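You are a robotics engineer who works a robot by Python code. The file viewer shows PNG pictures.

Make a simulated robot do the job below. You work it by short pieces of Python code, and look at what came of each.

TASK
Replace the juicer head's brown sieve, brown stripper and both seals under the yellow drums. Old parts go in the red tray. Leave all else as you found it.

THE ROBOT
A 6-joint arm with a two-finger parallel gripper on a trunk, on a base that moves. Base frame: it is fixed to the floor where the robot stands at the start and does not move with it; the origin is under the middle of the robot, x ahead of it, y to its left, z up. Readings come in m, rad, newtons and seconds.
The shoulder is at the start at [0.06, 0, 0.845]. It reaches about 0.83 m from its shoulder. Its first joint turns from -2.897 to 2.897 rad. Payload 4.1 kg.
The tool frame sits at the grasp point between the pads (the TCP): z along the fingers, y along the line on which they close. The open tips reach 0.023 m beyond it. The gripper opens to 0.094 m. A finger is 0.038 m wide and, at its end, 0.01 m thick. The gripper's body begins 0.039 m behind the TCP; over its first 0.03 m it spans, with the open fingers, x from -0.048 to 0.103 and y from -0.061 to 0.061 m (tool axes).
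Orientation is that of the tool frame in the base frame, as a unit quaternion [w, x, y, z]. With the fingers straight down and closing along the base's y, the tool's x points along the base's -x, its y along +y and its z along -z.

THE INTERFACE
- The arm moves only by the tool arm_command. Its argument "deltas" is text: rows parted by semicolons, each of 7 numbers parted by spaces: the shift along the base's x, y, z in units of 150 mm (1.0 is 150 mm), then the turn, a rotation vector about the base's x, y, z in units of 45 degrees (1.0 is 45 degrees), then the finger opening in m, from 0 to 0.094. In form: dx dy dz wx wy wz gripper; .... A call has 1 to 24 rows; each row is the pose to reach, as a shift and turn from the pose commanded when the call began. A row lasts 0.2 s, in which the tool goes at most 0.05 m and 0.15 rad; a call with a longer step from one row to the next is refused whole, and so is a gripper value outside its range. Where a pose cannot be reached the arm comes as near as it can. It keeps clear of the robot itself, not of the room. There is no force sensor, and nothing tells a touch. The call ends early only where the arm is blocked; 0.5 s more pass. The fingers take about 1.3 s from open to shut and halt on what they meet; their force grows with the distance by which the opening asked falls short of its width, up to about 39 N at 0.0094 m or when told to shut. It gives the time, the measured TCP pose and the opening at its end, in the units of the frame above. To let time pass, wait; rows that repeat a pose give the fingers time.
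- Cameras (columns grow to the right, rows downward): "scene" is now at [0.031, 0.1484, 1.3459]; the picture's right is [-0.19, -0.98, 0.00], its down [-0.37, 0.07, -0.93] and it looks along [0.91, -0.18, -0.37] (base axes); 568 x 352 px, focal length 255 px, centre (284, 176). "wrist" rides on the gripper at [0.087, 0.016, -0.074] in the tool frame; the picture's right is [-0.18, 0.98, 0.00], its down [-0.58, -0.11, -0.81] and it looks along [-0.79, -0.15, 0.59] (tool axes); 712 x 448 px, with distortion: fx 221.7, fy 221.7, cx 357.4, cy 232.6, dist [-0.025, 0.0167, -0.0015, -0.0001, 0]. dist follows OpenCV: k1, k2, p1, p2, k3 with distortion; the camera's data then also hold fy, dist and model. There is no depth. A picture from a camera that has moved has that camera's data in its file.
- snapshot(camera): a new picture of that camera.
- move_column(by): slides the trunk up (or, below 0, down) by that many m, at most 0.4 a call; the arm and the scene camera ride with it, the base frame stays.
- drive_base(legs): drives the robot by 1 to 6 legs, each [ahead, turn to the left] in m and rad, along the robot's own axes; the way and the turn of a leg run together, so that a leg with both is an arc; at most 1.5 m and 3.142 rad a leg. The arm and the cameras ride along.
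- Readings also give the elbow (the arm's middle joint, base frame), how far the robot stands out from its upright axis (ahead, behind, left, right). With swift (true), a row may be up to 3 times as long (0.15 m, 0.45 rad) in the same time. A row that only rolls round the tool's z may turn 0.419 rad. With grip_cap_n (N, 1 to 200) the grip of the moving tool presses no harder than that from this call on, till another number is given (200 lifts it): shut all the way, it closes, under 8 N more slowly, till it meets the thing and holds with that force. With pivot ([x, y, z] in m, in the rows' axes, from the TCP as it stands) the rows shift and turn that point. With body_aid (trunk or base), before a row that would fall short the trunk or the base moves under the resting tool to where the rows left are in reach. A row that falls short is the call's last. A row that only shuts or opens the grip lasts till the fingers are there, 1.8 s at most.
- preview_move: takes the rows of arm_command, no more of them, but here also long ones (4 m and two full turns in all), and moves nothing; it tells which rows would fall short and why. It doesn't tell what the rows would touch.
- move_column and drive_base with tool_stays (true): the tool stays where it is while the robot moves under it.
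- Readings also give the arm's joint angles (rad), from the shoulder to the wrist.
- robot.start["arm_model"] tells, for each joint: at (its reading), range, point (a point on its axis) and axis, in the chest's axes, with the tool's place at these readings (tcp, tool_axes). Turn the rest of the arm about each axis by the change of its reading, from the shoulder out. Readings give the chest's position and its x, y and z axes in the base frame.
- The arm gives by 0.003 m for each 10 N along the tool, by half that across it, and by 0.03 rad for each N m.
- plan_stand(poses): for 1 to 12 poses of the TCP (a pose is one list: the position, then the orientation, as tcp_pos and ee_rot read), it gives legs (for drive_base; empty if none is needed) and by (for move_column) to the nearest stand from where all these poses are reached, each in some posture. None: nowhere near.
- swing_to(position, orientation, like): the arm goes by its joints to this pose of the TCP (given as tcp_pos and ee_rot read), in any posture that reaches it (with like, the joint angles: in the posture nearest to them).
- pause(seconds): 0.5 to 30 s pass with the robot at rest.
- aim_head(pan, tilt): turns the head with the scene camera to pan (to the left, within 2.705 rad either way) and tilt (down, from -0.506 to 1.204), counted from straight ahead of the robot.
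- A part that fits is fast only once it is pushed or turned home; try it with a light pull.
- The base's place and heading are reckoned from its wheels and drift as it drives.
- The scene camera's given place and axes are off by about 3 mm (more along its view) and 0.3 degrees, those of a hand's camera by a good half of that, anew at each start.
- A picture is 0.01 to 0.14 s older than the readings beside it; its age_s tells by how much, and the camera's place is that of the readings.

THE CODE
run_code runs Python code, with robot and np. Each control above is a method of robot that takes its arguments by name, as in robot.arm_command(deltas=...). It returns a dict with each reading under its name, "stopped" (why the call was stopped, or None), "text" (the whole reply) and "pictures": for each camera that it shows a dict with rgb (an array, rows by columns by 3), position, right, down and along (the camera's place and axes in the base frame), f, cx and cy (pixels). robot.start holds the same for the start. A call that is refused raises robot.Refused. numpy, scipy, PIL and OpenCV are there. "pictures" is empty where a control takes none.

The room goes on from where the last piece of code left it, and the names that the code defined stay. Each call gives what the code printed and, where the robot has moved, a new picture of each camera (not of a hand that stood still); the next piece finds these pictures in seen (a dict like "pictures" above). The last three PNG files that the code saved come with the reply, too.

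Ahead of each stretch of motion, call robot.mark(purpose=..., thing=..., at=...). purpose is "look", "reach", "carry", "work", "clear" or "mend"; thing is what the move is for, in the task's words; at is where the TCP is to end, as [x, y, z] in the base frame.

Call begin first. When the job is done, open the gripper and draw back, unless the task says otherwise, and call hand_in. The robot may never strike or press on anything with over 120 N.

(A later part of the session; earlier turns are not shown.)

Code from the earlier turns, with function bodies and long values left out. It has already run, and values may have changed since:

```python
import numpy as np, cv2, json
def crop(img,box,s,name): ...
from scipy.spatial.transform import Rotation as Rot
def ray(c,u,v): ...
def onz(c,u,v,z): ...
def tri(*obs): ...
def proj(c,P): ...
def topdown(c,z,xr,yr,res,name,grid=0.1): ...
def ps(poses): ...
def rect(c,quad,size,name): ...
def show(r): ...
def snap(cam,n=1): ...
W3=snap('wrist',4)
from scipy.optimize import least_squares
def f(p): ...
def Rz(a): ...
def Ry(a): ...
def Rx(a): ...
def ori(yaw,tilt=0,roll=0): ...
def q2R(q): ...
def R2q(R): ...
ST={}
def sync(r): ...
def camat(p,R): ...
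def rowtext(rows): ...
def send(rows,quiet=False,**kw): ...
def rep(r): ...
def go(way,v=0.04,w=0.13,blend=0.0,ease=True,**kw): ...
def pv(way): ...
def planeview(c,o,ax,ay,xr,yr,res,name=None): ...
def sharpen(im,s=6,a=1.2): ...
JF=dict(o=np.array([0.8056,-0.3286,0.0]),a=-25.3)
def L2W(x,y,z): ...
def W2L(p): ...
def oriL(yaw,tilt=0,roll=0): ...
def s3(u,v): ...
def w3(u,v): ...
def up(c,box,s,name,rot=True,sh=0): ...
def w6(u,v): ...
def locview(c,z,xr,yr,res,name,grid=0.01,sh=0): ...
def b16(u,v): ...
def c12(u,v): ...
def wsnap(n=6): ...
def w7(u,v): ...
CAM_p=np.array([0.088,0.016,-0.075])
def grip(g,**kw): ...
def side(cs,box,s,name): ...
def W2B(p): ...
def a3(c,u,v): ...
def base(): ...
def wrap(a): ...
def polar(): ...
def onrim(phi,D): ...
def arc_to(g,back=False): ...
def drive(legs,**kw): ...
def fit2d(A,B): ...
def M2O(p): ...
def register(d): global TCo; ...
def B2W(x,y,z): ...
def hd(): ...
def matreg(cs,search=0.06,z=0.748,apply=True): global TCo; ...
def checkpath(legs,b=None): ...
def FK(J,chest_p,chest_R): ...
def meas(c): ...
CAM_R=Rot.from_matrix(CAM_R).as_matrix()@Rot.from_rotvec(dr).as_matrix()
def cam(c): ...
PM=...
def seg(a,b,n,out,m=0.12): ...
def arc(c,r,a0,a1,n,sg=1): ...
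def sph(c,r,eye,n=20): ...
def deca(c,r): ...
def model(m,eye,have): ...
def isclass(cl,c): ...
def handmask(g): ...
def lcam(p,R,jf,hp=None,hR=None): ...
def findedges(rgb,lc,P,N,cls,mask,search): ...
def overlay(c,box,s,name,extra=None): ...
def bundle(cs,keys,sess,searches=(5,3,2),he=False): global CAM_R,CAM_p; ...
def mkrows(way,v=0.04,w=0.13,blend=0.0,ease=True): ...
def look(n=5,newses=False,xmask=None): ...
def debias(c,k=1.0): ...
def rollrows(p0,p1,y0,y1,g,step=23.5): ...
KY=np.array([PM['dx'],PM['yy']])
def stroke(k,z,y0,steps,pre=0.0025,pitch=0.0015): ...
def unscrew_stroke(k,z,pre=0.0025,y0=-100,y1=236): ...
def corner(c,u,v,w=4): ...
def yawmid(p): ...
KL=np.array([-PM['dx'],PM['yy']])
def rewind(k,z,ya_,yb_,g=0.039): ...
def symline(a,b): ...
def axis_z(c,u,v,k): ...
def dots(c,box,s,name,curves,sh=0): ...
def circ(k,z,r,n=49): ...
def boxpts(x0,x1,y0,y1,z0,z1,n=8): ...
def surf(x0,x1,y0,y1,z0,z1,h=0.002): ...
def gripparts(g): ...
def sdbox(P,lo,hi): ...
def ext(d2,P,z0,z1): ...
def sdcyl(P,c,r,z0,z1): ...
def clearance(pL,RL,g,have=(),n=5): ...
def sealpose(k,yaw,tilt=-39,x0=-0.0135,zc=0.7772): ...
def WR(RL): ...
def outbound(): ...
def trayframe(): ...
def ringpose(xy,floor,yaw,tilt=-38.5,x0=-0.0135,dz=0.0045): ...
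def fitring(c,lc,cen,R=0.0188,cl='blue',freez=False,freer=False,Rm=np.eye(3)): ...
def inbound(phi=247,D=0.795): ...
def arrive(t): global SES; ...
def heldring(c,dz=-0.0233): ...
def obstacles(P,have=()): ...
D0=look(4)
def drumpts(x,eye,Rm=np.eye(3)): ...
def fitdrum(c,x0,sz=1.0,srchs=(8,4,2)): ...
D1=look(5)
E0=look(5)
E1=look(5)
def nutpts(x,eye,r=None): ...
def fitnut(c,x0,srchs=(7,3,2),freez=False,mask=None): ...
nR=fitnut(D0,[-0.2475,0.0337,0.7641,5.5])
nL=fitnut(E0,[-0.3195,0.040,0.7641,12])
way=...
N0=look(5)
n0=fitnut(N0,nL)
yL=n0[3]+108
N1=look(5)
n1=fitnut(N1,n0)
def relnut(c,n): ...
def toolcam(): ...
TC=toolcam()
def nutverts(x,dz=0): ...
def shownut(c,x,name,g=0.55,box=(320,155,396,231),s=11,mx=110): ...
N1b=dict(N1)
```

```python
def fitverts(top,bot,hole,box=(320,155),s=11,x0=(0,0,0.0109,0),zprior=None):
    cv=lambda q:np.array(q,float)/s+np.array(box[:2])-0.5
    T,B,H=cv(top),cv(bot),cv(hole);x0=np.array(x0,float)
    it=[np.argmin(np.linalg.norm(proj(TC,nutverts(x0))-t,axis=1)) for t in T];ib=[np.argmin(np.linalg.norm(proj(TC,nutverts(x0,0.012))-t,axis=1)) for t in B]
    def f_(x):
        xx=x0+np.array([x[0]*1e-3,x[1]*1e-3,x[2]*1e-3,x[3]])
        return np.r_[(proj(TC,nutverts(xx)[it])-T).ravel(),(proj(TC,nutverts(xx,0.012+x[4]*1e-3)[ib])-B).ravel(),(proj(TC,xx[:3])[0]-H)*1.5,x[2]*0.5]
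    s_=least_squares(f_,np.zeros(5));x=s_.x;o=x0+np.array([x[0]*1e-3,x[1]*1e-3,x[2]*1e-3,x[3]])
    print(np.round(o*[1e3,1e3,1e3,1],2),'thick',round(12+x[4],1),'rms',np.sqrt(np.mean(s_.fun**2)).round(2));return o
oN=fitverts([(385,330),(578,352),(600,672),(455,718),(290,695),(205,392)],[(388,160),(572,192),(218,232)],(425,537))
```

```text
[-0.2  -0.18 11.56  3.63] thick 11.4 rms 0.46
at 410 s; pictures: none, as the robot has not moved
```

```python
oN[2]=0.0113
def nuttarget(k,yaw,z,o):
    Rt=Rz(-JF['a'])@oriL(yaw);d=Rt@np.array([o[0],o[1],0]);return L2W(k[0]-d[0],k[1]-d[1],z)
def nuterr(c,k,o):
    Rt=Rz(-JF['a'])@c['fit'][1];p=c['L']+Rt@np.array([o[0],o[1],o[2]+0.018]);top=(c['L']+Rt@np.array(o[:3]))[2]
    print('  nut bottom vs stud mm',np.round((p[:2]-k)*1000,2),'bottom z %.4f top z %.4f'%(p[2],top));return p[:2]-k
robot.mark(purpose='carry',thing='black nut of the left yellow drum',at=[float(x) for x in L2W(*KL,0.869)])
way=[(L2W(n0[0],n0[1],0.83),oriL(yL+5),0.0),(L2W(-0.24,0.02,0.91),oriL(165),0.0),(L2W(KL[0],KL[1],0.91),oriL(240),0.0),(nuttarget(KL,245,0.886,oN),oriL(245),0.0)]
r=go(way,v=0.035,w=0.14,blend=0.015,quiet=True)
N2=look(6)
nuterr(N2,KL,oN)
overlay(N2,(0,0,712,448),2,'a.png')
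shownut(N2,oN,'b.png',g=0.8,box=(310,125,406,231),s=8,mx=220)
```

```text
pts [112] median res px 0.32 pose corr [[0.0, 1.5, 0.1, 0.7, 0.0, -0.3]]
  TCP local mm [-55.  -22.6 885.5] cmd [-57.3 -23.6 886. ] yaw/-tilt/roll [-115.13   -0.29    0.06] w 0.027
  nut bottom vs stud mm [2.3  0.89] bottom z 0.8562 top z 0.8742
at 414 s; pictures: scene, wrist, a.png, b.png
```

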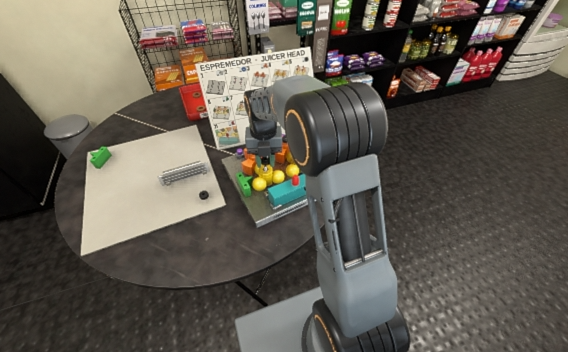

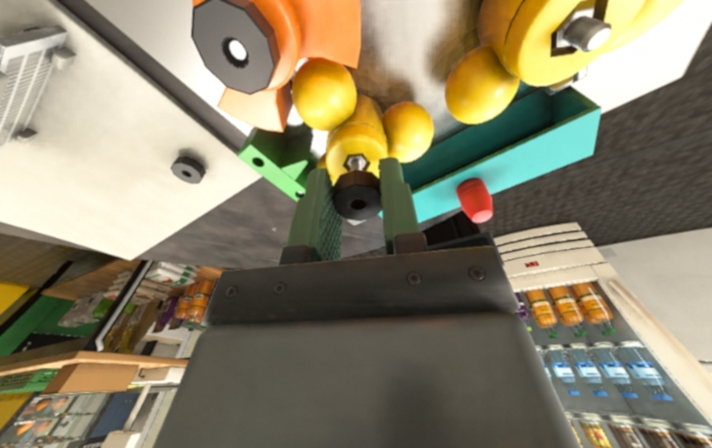

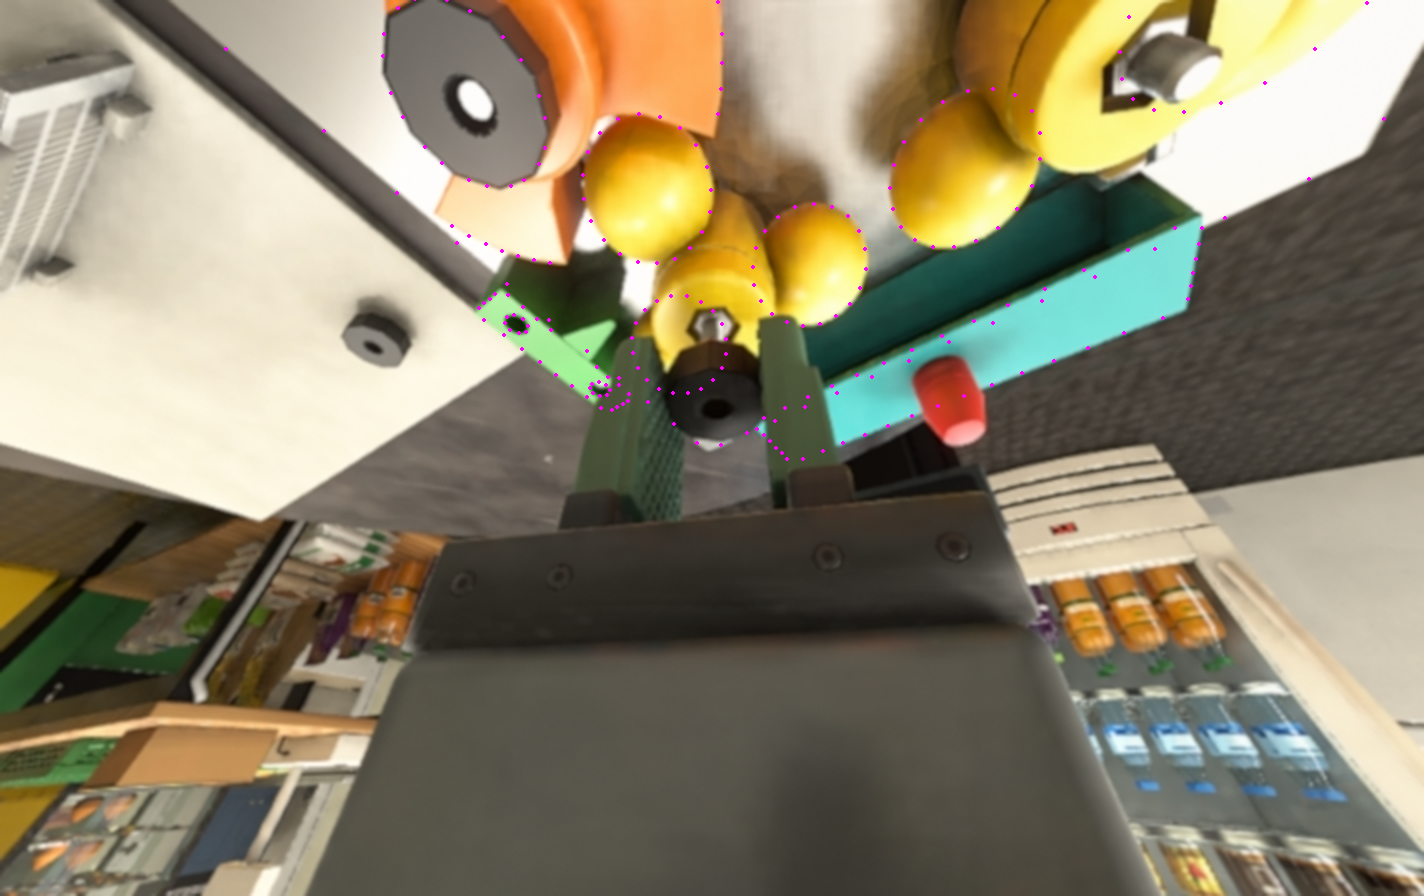

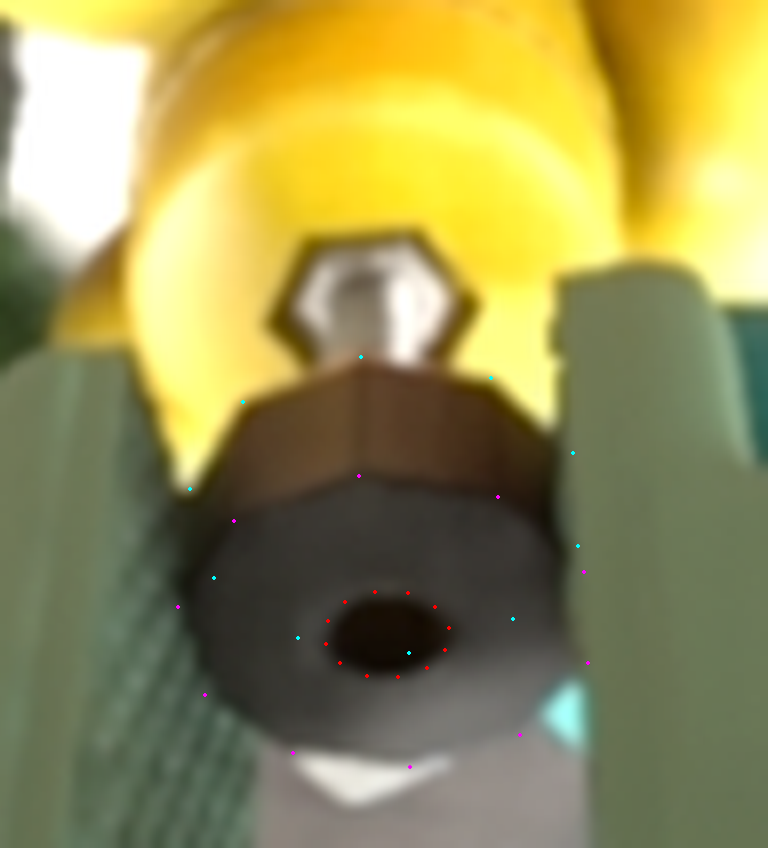

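```python
debias(N2,0.7)
r=go([(nuttarget(KL,245,0.8815,oN),oriL(245),0.0)],v=0.003,quiet=True)
N3=look(6)
e=nuterr(N3,KL,oN)
if np.linalg.norm(e)<0.0013:
    debias(N3,0.7)
    r=go([(nuttarget(KL,245,0.8805,oN),oriL(245),0.0),(nuttarget(KL,245,0.874,oN),oriL(245),0.0)],v=0.002,quiet=False)
    N4=look(6);e=nuterr(N4,KL,oN)
    shownut(N4,oN,'b.png',g=0.8,box=(310,125,406,231),s=8,mx=220)
```

```text
pts [114] median res px 0.35 pose corr [[-0.8, -0.0, 0.3, 0.1, -0.0, -0.4]]
  TCP local mm [-58.3 -24.3 882.4] cmd [-57.3 -23.6 881.5] yaw/-tilt/roll [-114.67    0.23    0.06] w 0.027
  nut bottom vs stud mm [-0.83 -0.54] bottom z 0.8531 top z 0.8711
t 416.9 tcp [ 0.9135 -0.3405  0.8765] err mm [0.3 0.9 2.5] rot err deg [ 0.08 -0.22  0.12] w 0.027 J [-0.026, 0.454, 0.0, 1.702, 0.0, 0.983, -2.831] chest z 0.9444
pts [116] median res px 0.30 pose corr [[0.2, 0.5, -0.0, -0.1, 0.1, -0.4]]
  TCP local mm [-56.6 -22.9 876.8] cmd [-57.3 -23.6 874. ] yaw/-tilt/roll [-114.92    0.18    0.01] w 0.027
  nut bottom vs stud mm [0.81 0.79] bottom z 0.8475 top z 0.8655
at 417 s; pictures: scene, wrist, b.png
```

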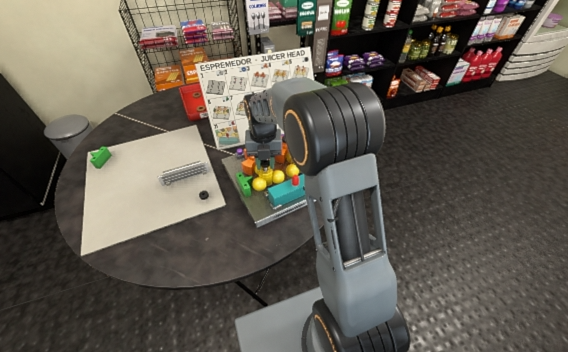

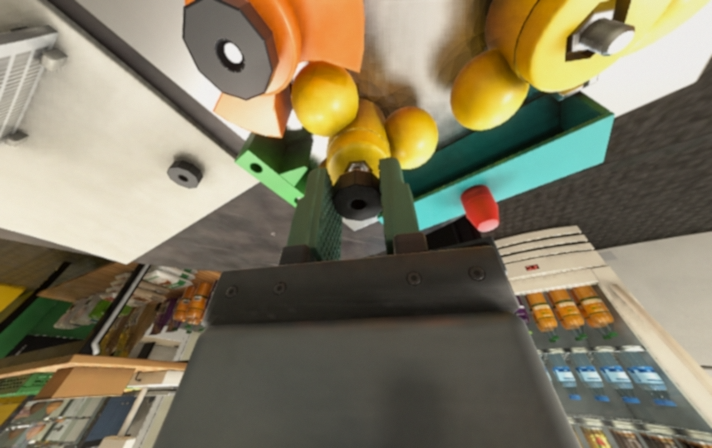

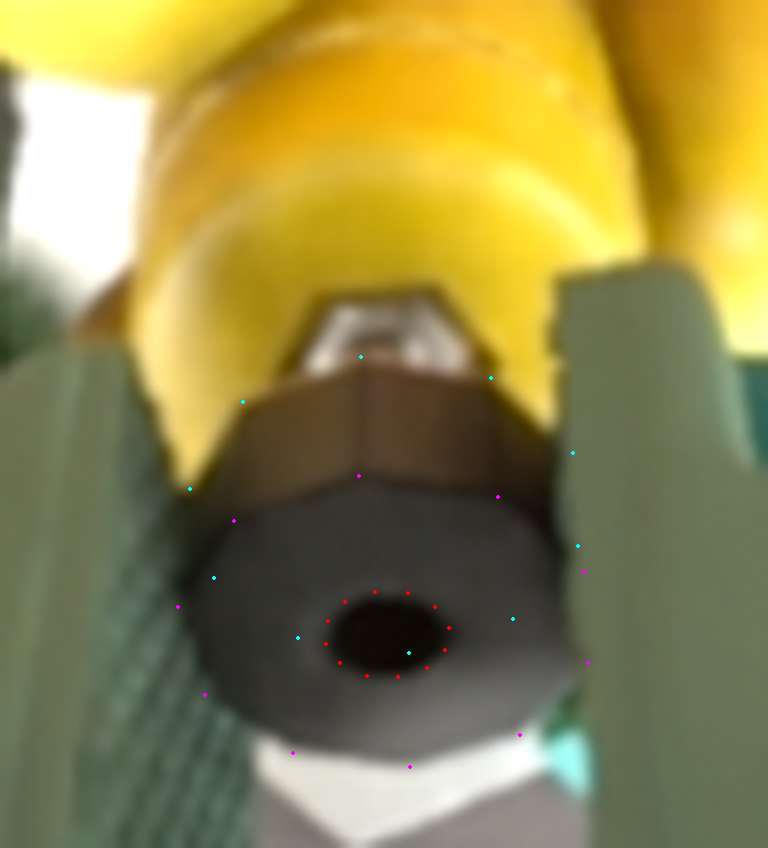

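```python
dots(N4,(550,0,660,85),10,'a.png',[(circ(KY,0.850,0.003,25),(255,0,255)),(circ(KY,0.849,0.004,25),(0,255,255)),(circ(KY,0.834,0.004,25),(255,0,0)),(circ(KY,0.836,0.02,49),(255,0,0))])
dots(N4,(170,0,290,105),8,'b.png',[(circ((-0.0576,0.0566),0.850,0.003,25),(255,0,255)),(circ((-0.0576,0.0566),0.853,0.0044,25),(0,255,255))])
print(ST['r']['text'])
```

```text
time: 416.9
tcp_pos: [0.9135, -0.3405, 0.8765]
ee_rot: [0.0, 0.941, 0.337, 0.002]
gripper_width: 0.027
joint angles: [-0.026, 0.454, 0.0, 1.702, 0.0, 0.983, -2.831]
elbow: [0.7496, -0.5945, 1.2095]
joints allow a turn about the tool's z of: [5.76, -0.175]
trunk travel left (down, up): [-0.375, 0.215]
robot x, y, heading: [0.6246, -0.7846, 0.976]
stands out: [0.638, 0.256, 0.272, 0.268]
chest position: [0.625, -0.7877, 0.9444]
chest axes: [[0.5637, 0.826, 0.0004], [-0.826, 0.5637, -0.0002], [-0.0004, -0.0002, 1.0]]
head pan, tilt: [-0.349, 0.85]
at 417 s; pictures: a.png, b.png
```

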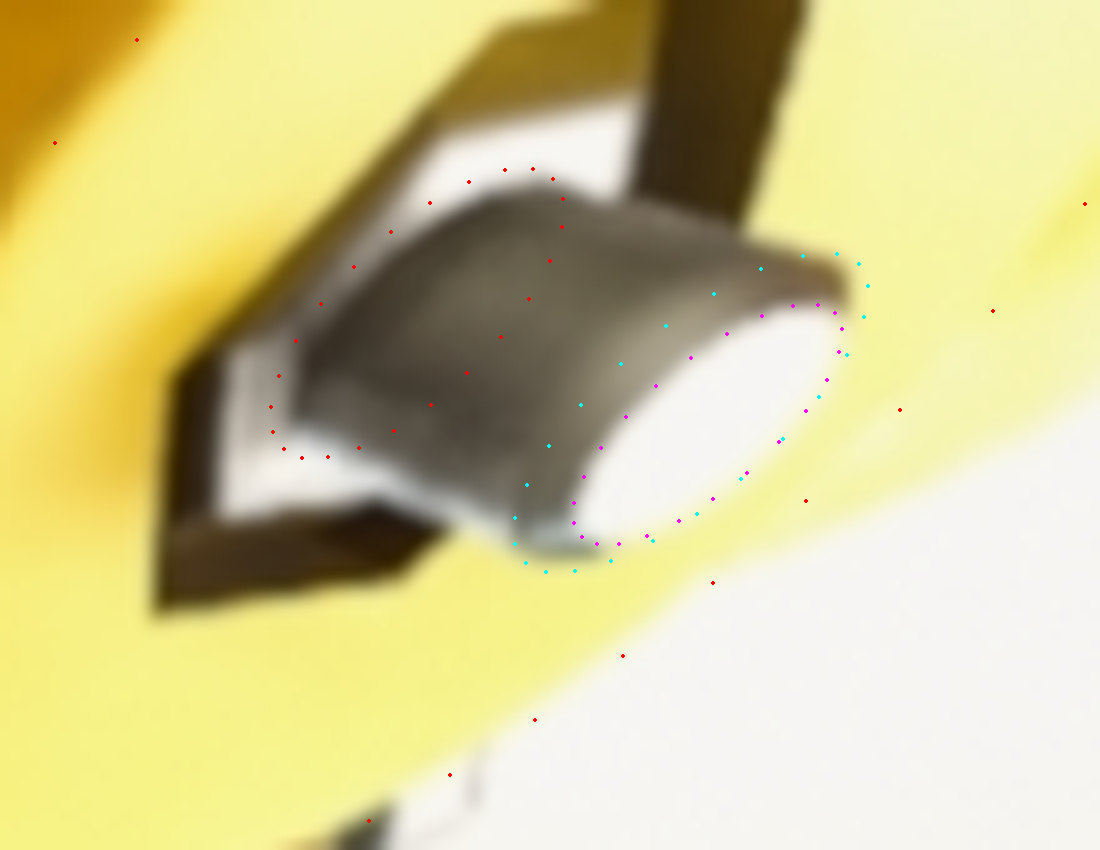

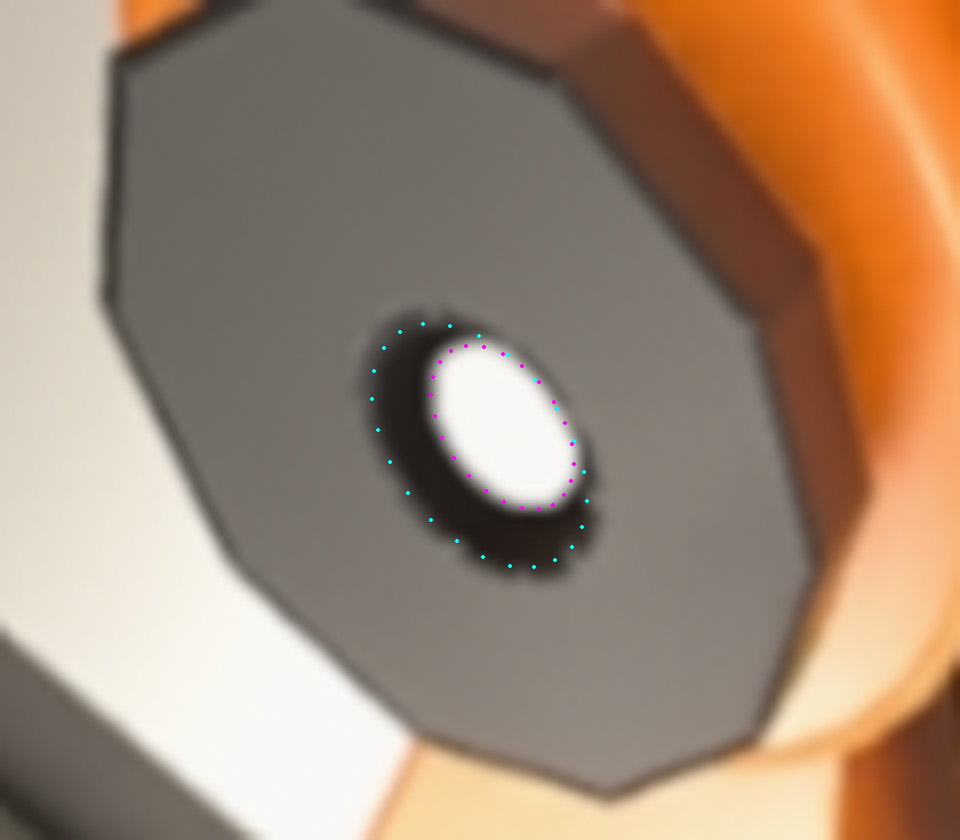

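```python
ST['p']=ST['p']+Rz(JF['a'])@np.array([e[0],e[1],0])*1.0
r=go([(nuttarget(KL,245,0.8745,oN),oriL(245),0.0),(nuttarget(KL,245,0.8735,oN),oriL(245),0.0)],v=0.001,quiet=False)
N5=look(6);e=nuterr(N5,KL,oN)
shownut(N5,oN,'b.png',g=0.8,box=(310,125,406,231),s=8,mx=220)
```

```text
t 417.8 tcp [ 0.9134 -0.3406  0.8765] err mm [0.2 0.8 3. ] rot err deg [ 0.12 -0.32 -0.03] w 0.027 J [-0.028, 0.454, 0.0, 1.703, -0.003, 0.981, -2.827] chest z 0.9442
pts [114] median res px 0.29 pose corr [[-0.4, 0.3, -0.2, 0.2, 0.1, -0.1]]
  TCP local mm [-56.6 -23.  876.9] cmd [-57.3 -23.6 873.5] yaw/-tilt/roll [-114.99    0.27    0.07] w 0.027
  nut bottom vs stud mm [0.87 0.79] bottom z 0.8476 top z 0.8656
at 418 s; pictures: scene, wrist, b.png
```

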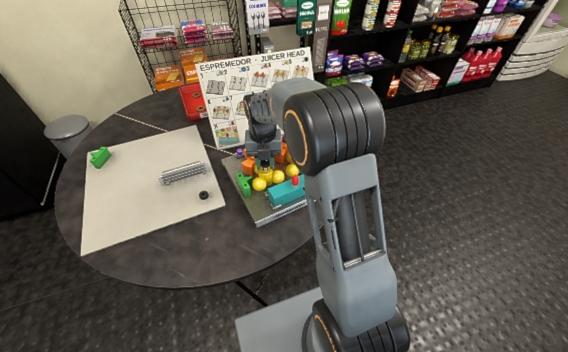

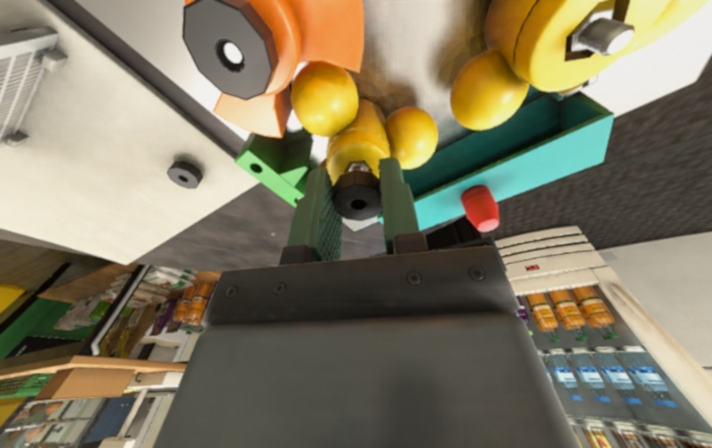

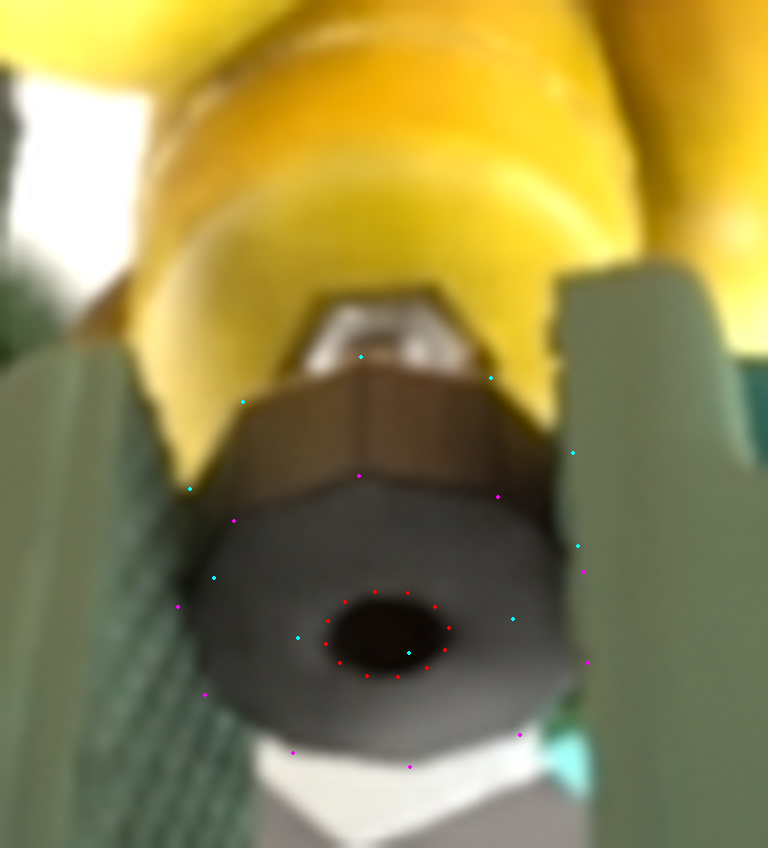

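```python
robot.mark(purpose='work',thing='black nut of the left yellow drum',at=[float(x) for x in L2W(*KL,0.865)])
p0=ST['p'].copy()
r=send(rollrows(p0,p0,245,185,0.0,step=15))
N6=look(6);e=nuterr(N6,KL,oN)
shownut(N6,oN,'b.png',g=0.8,box=(310,125,406,231),s=8,mx=220)
```

```text
t 419.0 tcp [ 0.9108 -0.3423  0.8736] err mm [-2.4 -0.9  0.1] rot err deg [-0.02 -0.11 -0.14] w 0.027 J [-0.03, 0.454, 0.0, 1.712, 0.0, 0.976, -1.777] chest z 0.9442
pts [101] median res px 0.33 pose corr [[0.5, 0.3, -0.5, 0.2, 0.1, -0.1]]
  TCP local mm [-58.6 -24.5 873.3] cmd [-57.3 -23.6 873.5] yaw/-tilt/roll [-175.09    0.04   -0.01] w 0.027
  nut bottom vs stud mm [-1.16 -0.56] bottom z 0.8440 top z 0.8620
at 419 s; pictures: scene, wrist, b.png
```

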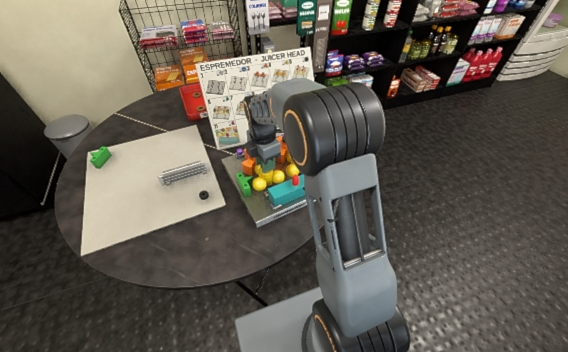

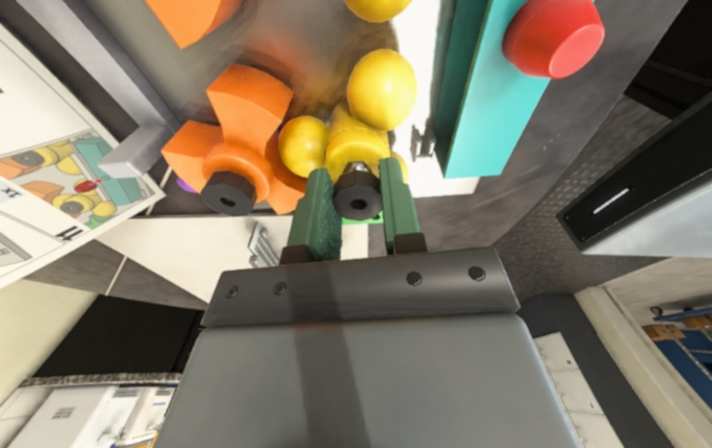

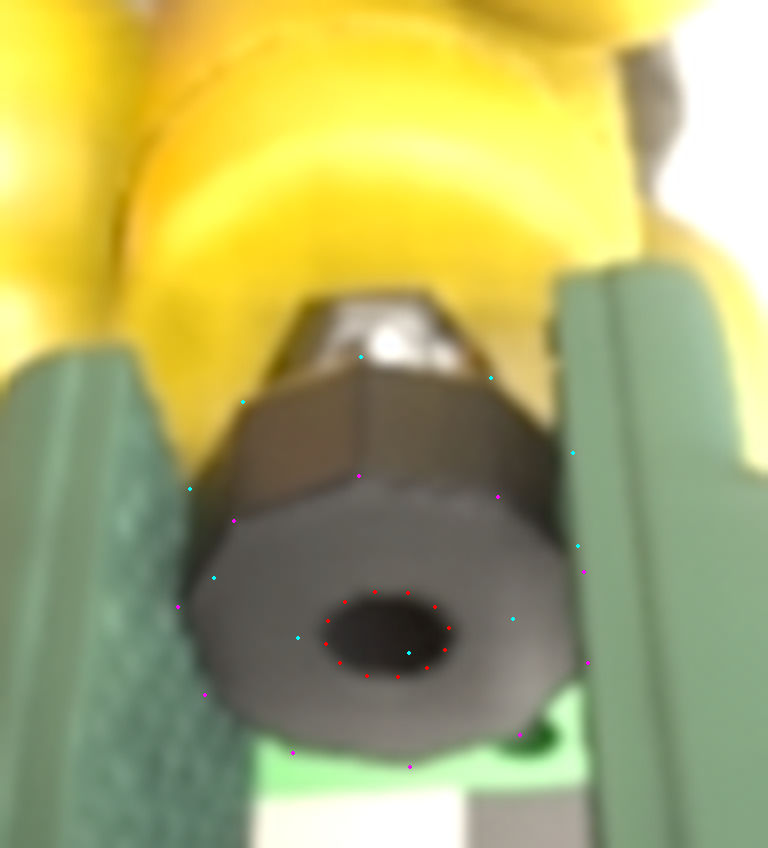

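```python
oN=np.array([0.0003,-0.0001,0.0108,3.6])
e=nuterr(N6,KL,oN)
p,R=N6['fit'];ST['p']=ST['p']+0.7*np.r_[(p-ST['p'])[:2],0]
r=go([(L2W(KL[0],KL[1],0.872),oriL(185),0.0),(L2W(KL[0],KL[1],0.8655),oriL(185),0.0)],v=0.003)
N7=look(6);e=nuterr(N7,KL,oN)
```

```text
nut bottom vs stud mm [-0.65 -0.6 ] bottom z 0.8445 top z 0.8625
t 420.0 tcp [ 0.9107 -0.3414  0.8672] err mm [-2.3 -0.   1.7] rot err deg [ 0.02  0.11 -0.03] w 0.027 J [-0.028, 0.468, 0.0, 1.716, 0.003, 0.96, -1.782] chest z 0.9443
pts [102] median res px 0.30 pose corr [[0.2, 0.9, 0.2, 0.6, -0.1, -0.1]]
  TCP local mm [-58.6 -24.  867. ] cmd [-57.6 -23.8 865.5] yaw/-tilt/roll [-175.01   -0.14   -0.06] w 0.027
  nut bottom vs stud mm [-0.76 -0.07] bottom z 0.8382 top z 0.8562
at 420 s; pictures: scene, wrist
```

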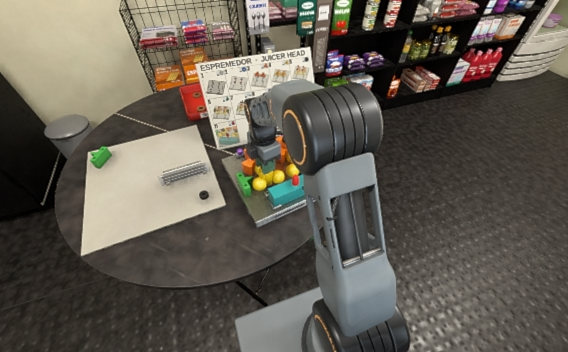

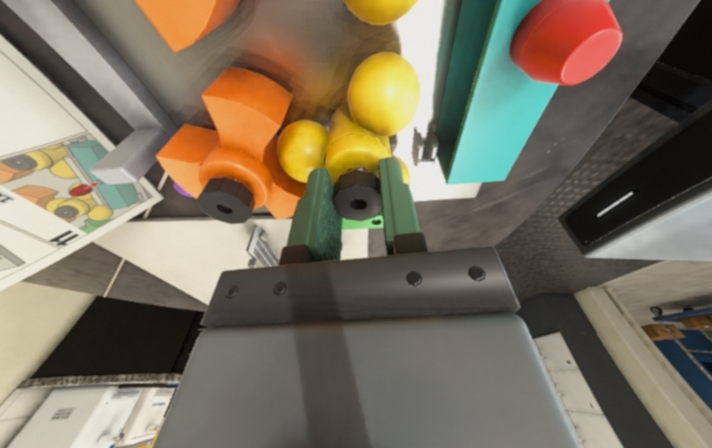

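```python
oN=np.array([0.0008,-0.0001,0.0102,3.6])
def screwrows(k,z0,y0,y1,o=(0,0),step=23.0,pitch=0.0015):
    n=int(np.ceil(abs(y1-y0)/step));out=[]
    for i in range(1,n+1):
        y=y0+(y1-y0)*i/n;out.append((nuttarget(k,y,z0-pitch*(y0-y)/360,o),oriL(y),0.0))
    return out
def lag(r,y):
    R=q2R(r['ee_rot']);return np.degrees(Rot.from_matrix(R@oriL(y).T).as_rotvec()[2])
r=send(screwrows(KL,0.8653,185,-80,oN));print('lag',lag(r,-80))
N8=look(6);e=nuterr(N8,KL,oN)
shownut(N8,oN,'b.png',g=0.8,box=(310,125,406,231),s=8,mx=220)
```

```text
t 422.9 tcp [ 0.9118 -0.343   0.8643] err mm [-1.  -0.8  0.1] rot err deg [0.02 0.16 0.02] w 0.027 J [-0.026, 0.468, 0.0, 1.716, 0.002, 0.96, 2.841] chest z 0.9442
lag 0.02027474725556527
pts [142] median res px 0.27 pose corr [[-0.1, 1.1, 0.1, 0.0, 0.3, 0.2]]
  TCP local mm [-57.5 -24.7 865.9] cmd [-57.4 -24.5 864.2] yaw/-tilt/roll [-79.96  -0.12  -0.15] w 0.027
  nut bottom vs stud mm [-0.21 -0.24] bottom z 0.8377 top z 0.8557
at 423 s; pictures: scene, wrist, b.png
```

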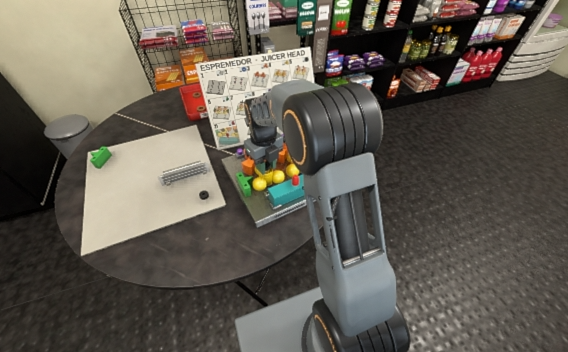

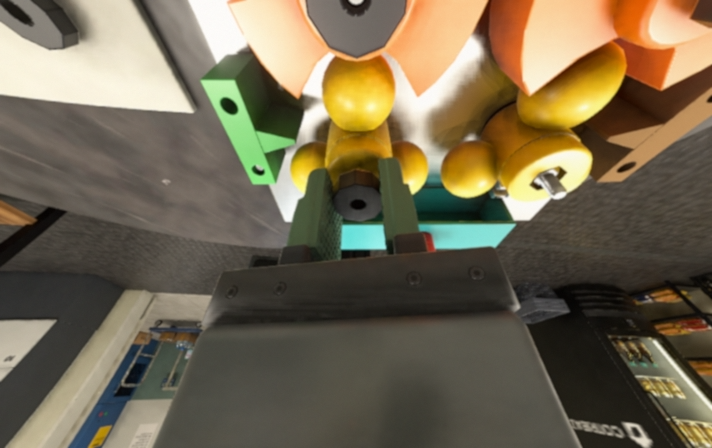

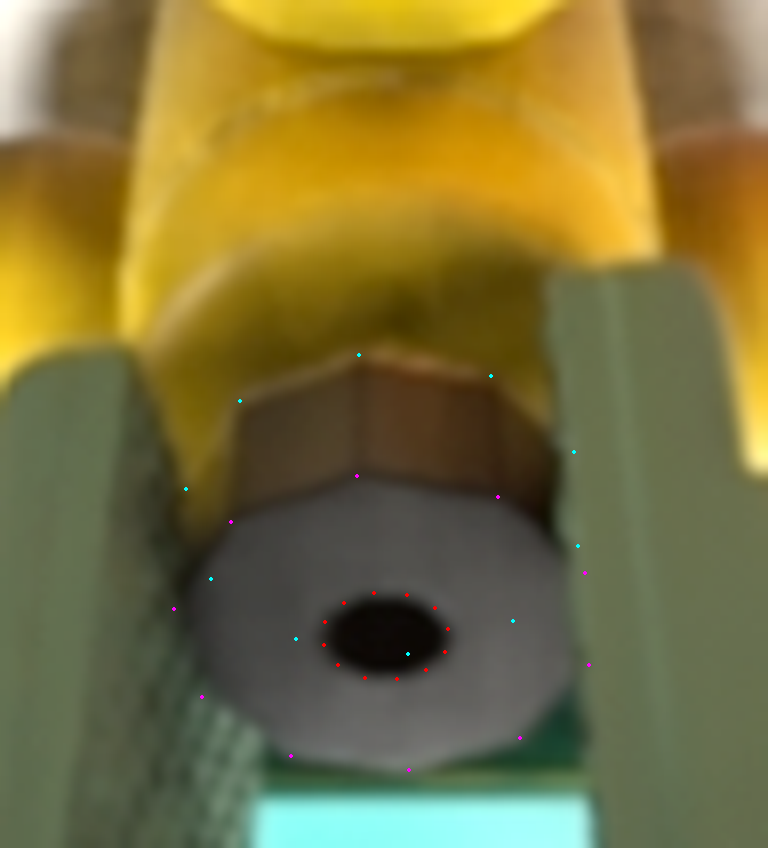

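```python
def regrip(k,z,ya_,yb_,g=0.039):
    pk=L2W(*k,z);p0=ST['p'].copy()
    return send([(p0,ST['R'],g)]+rollrows(p0,pk,ya_,yb_,g)+[(pk,oriL(yb_),0.0)],quiet=True)
p,R=N8['fit'];ST['p']=ST['p']+0.5*np.r_[(p-ST['p'])[:2],0]
r=regrip(KL,0.8670,-80,241)
N9=look(4);shownut(N9,[0,0,N9['L'][2]-0.8562,0],'a.png',g=0.8,box=(310,125,406,231),s=8,mx=220)
z0=N9['L'][2]
r=send(screwrows(KL,0.8670-0.0012,241,-83));print('lag',lag(r,-83))
N10=look(4);print('drop',(z0-N10['L'][2])*1000)
shownut(N10,[0,0,N9['L'][2]-0.8562,0],'b.png',g=0.8,box=(310,125,406,231),s=8,mx=220)
```

```text
pts [123] median res px 0.35 pose corr [[0.4, 0.2, 0.8, -0.8, -0.3, -0.2]]
  TCP local mm [-57.8 -23.9 866.5] cmd [-57.6 -23.8 867. ] yaw/-tilt/roll [-119.04   -0.13    0.05] w 0.0273
t 430.7 tcp [ 0.9116 -0.3422  0.8648] err mm [-1.4 -0.8  0.3] rot err deg [-0.07  0.09 -0.26] w 0.0265 J [-0.028, 0.471, 0.0, 1.712, 0.002, 0.96, 2.901] chest z 0.9442
lag -0.2570777403969842
pts [152] median res px 0.34 pose corr [[0.1, 1.1, 0.4, 0.1, 0.1, -0.3]]
  TCP local mm [-57.7 -23.9 865.1] cmd [-57.6 -23.8 864.4] yaw/-tilt/roll [-83.23  -0.14  -0.09] w 0.0265
drop 1.377549679630663
at 431 s; pictures: scene, wrist, a.png, b.png
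```

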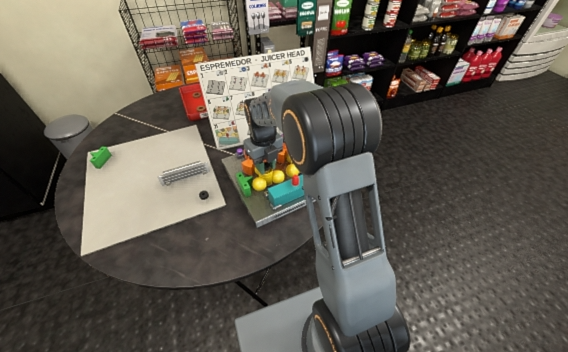

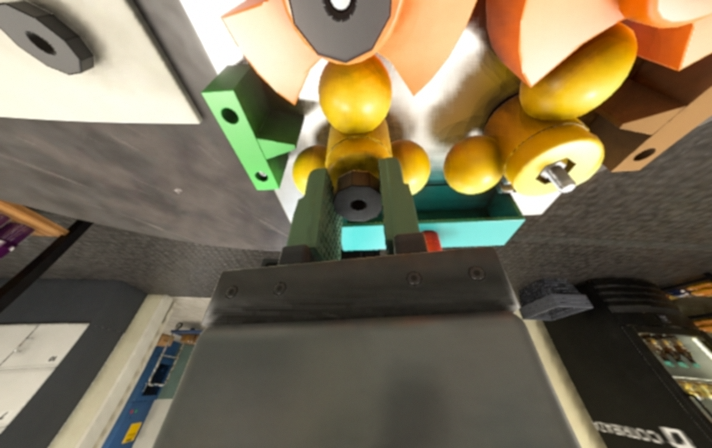

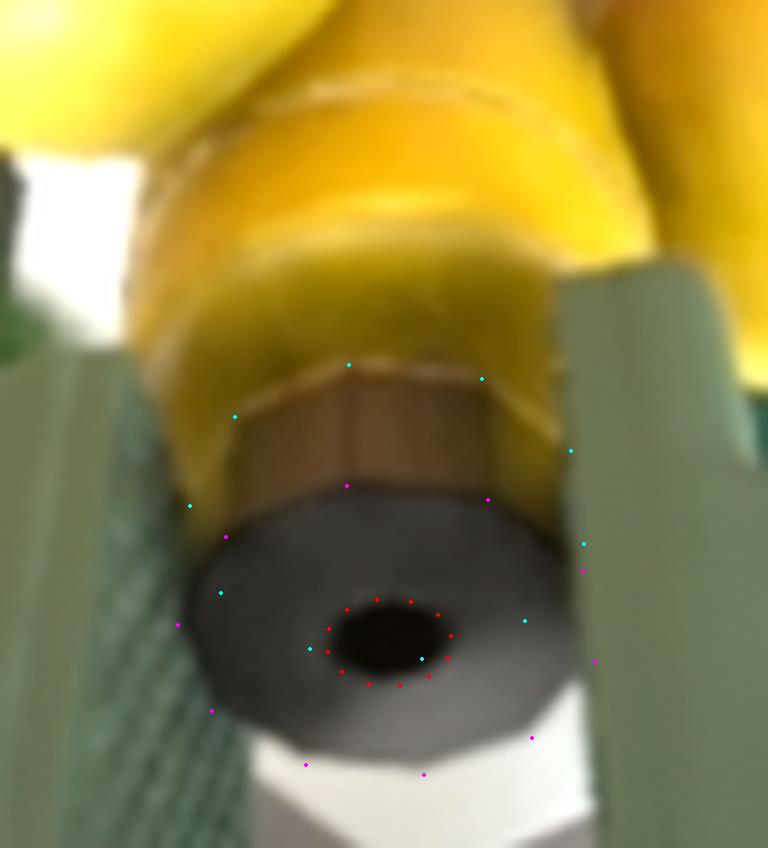

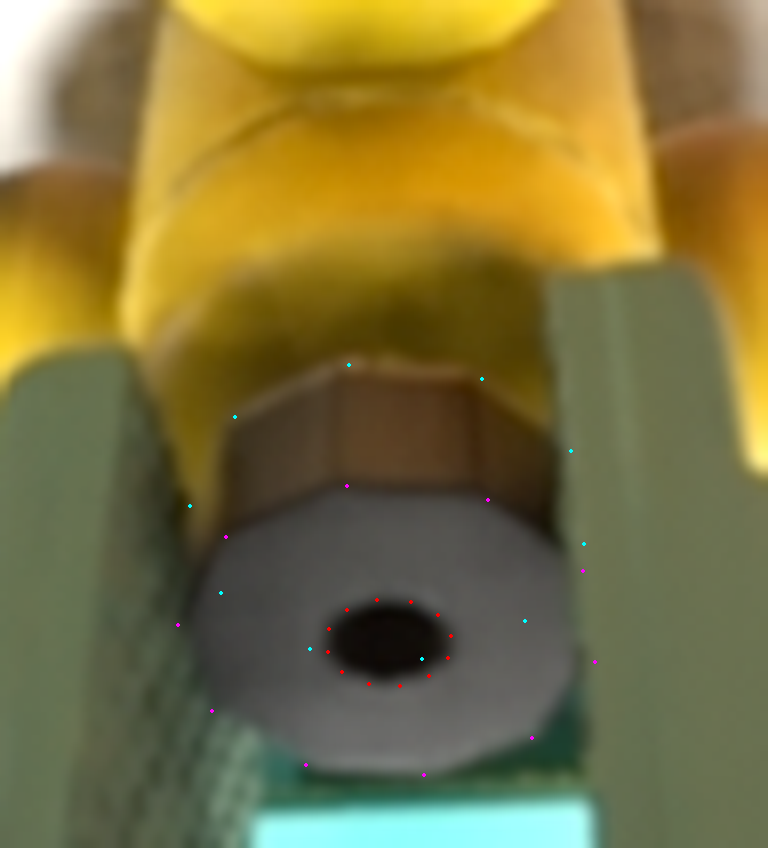

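```python
r=regrip(KL,0.8665,-83,244)
N11=look(4);z0=N11['L'][2]
r=send(screwrows(KL,0.8665-0.0010,244,-80));print('lag',lag(r,-80))
N12=look(4);print('drop',(z0-N12['L'][2])*1000)
shownut(N11,[0,0,N11['L'][2]-0.8548,0],'a.png',g=0.8,box=(310,125,406,231),s=8,mx=220)
shownut(N12,[0,0,N11['L'][2]-0.8548,0],'b.png',g=0.8,box=(310,125,406,231),s=8,mx=220)
```

```text
pts [120] median res px 0.30 pose corr [[0.7, 0.8, 0.2, -0.4, 0.1, -0.5]]
  TCP local mm [-57.5 -23.5 866.5] cmd [-57.6 -23.8 866.5] yaw/-tilt/roll [-115.9    -0.04   -0.04] w 0.0284
t 438.7 tcp [ 0.9132 -0.341   0.8645] err mm [0.2 0.4 0.3] rot err deg [ 0.23 -0.11 -0.39] w 0.0285 J [-0.028, 0.468, 0.0, 1.717, 0.0, 0.953, 2.85] chest z 0.9443
lag -0.3922174360105712
pts [145] median res px 0.22 pose corr [[-0.8, 0.7, 0.4, -0.0, 0.2, 0.4]]
  TCP local mm [-57.8 -23.6 865.2] cmd [-57.6 -23.8 864.2] yaw/-tilt/roll [-80.28   0.23   0.05] w 0.0285
drop 1.317447107116343
at 439 s; pictures: scene, wrist, a.png, b.png
```

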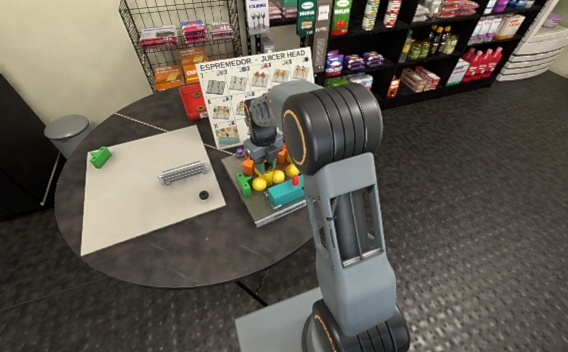

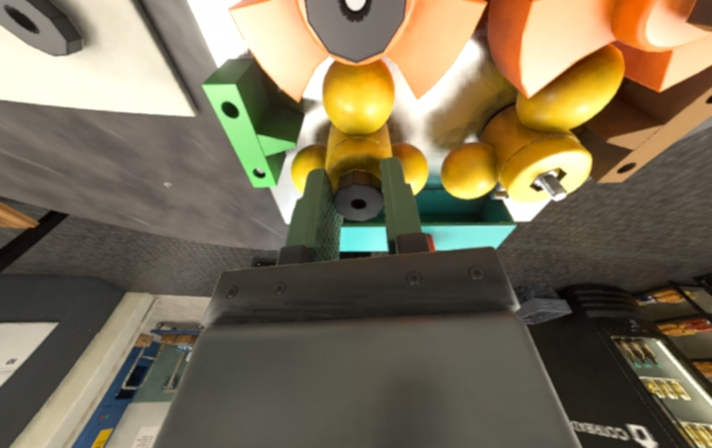

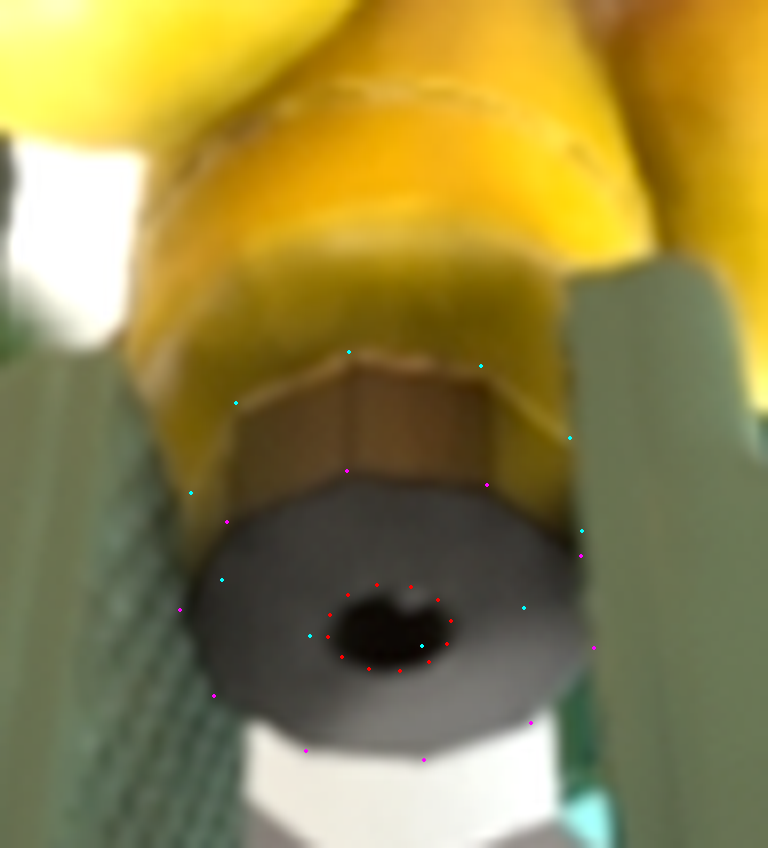

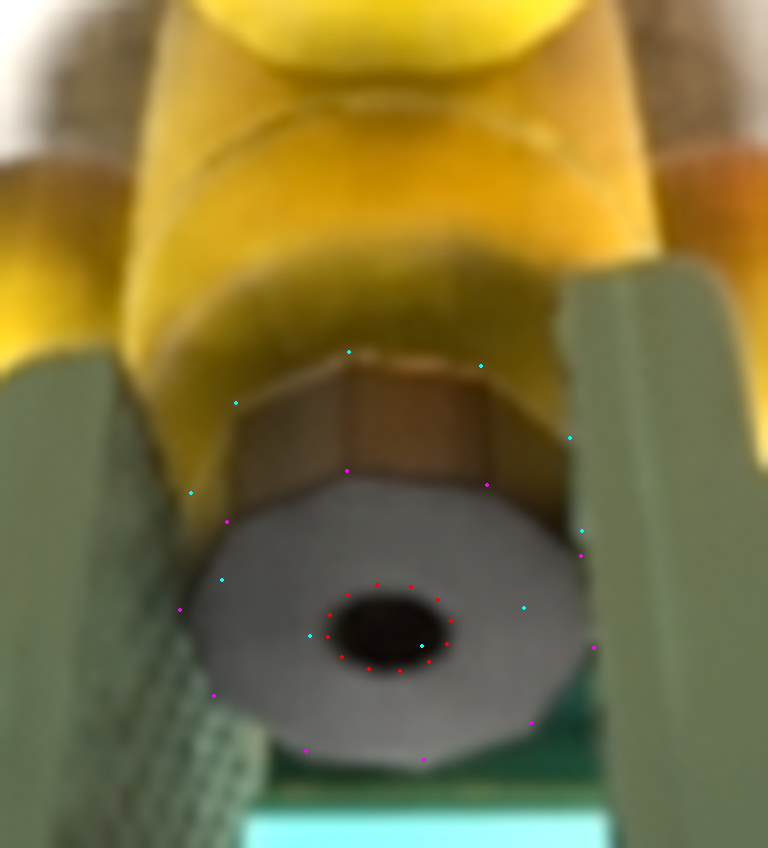

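```python
r=regrip(KL,0.8658,-80,172)
N13=look(4);z0=N13['L'][2];w0=r['gripper_width']
def tighten(k,z,y0,steps):
    y=y0
    for d in steps:
        r=send(screwrows(k,z-0.0015*(y0-y)/360,y,y-d,step=22 if d>30 else 8),quiet=True);y-=d
        l=lag(r,y);print('  turned',y0-y,'lag %.2f'%l,'w',r['gripper_width'],r['stopped'])
        if l>0.7 or r['stopped']: break
    return y
y=tighten(KL,0.8652,172,[110,24,24,16,16,16])
N14=look(4);print('drop',(z0-N14['L'][2])*1000)
shownut(N13,[0,0,N13['L'][2]-0.8535,0],'a.png',g=0.8,box=(310,125,406,231),s=8,mx=220)
shownut(N14,[0,0,N13['L'][2]-0.8535,0],'b.png',g=0.8,box=(310,125,406,231),s=8,mx=220)
```

```text
pts [105] median res px 0.38 pose corr [[0.1, 1.0, -0.7, 0.6, -0.2, 0.3]]
  TCP local mm [-57.2 -23.9 866.3] cmd [-57.6 -23.8 865.8] yaw/-tilt/roll [172.15  -0.05   0.1 ] w 0.027
  turned 110 lag -0.18 w 0.0271 None
  turned 134 lag -0.23 w 0.0271 None
  turned 158 lag 0.23 w 0.0271 None
  turned 174 lag 1.22 w 0.0274 None
pts [123] median res px 0.30 pose corr [[-0.5, 0.7, -0.1, 0.3, 0.0, 1.0]]
  TCP local mm [-57.3 -23.9 865.6] cmd [-57.6 -23.8 864.5] yaw/-tilt/roll [-0.67  0.02  0.08] w 0.0274
drop 0.7625607879633289
at 446 s; pictures: scene, wrist, a.png, b.png
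```

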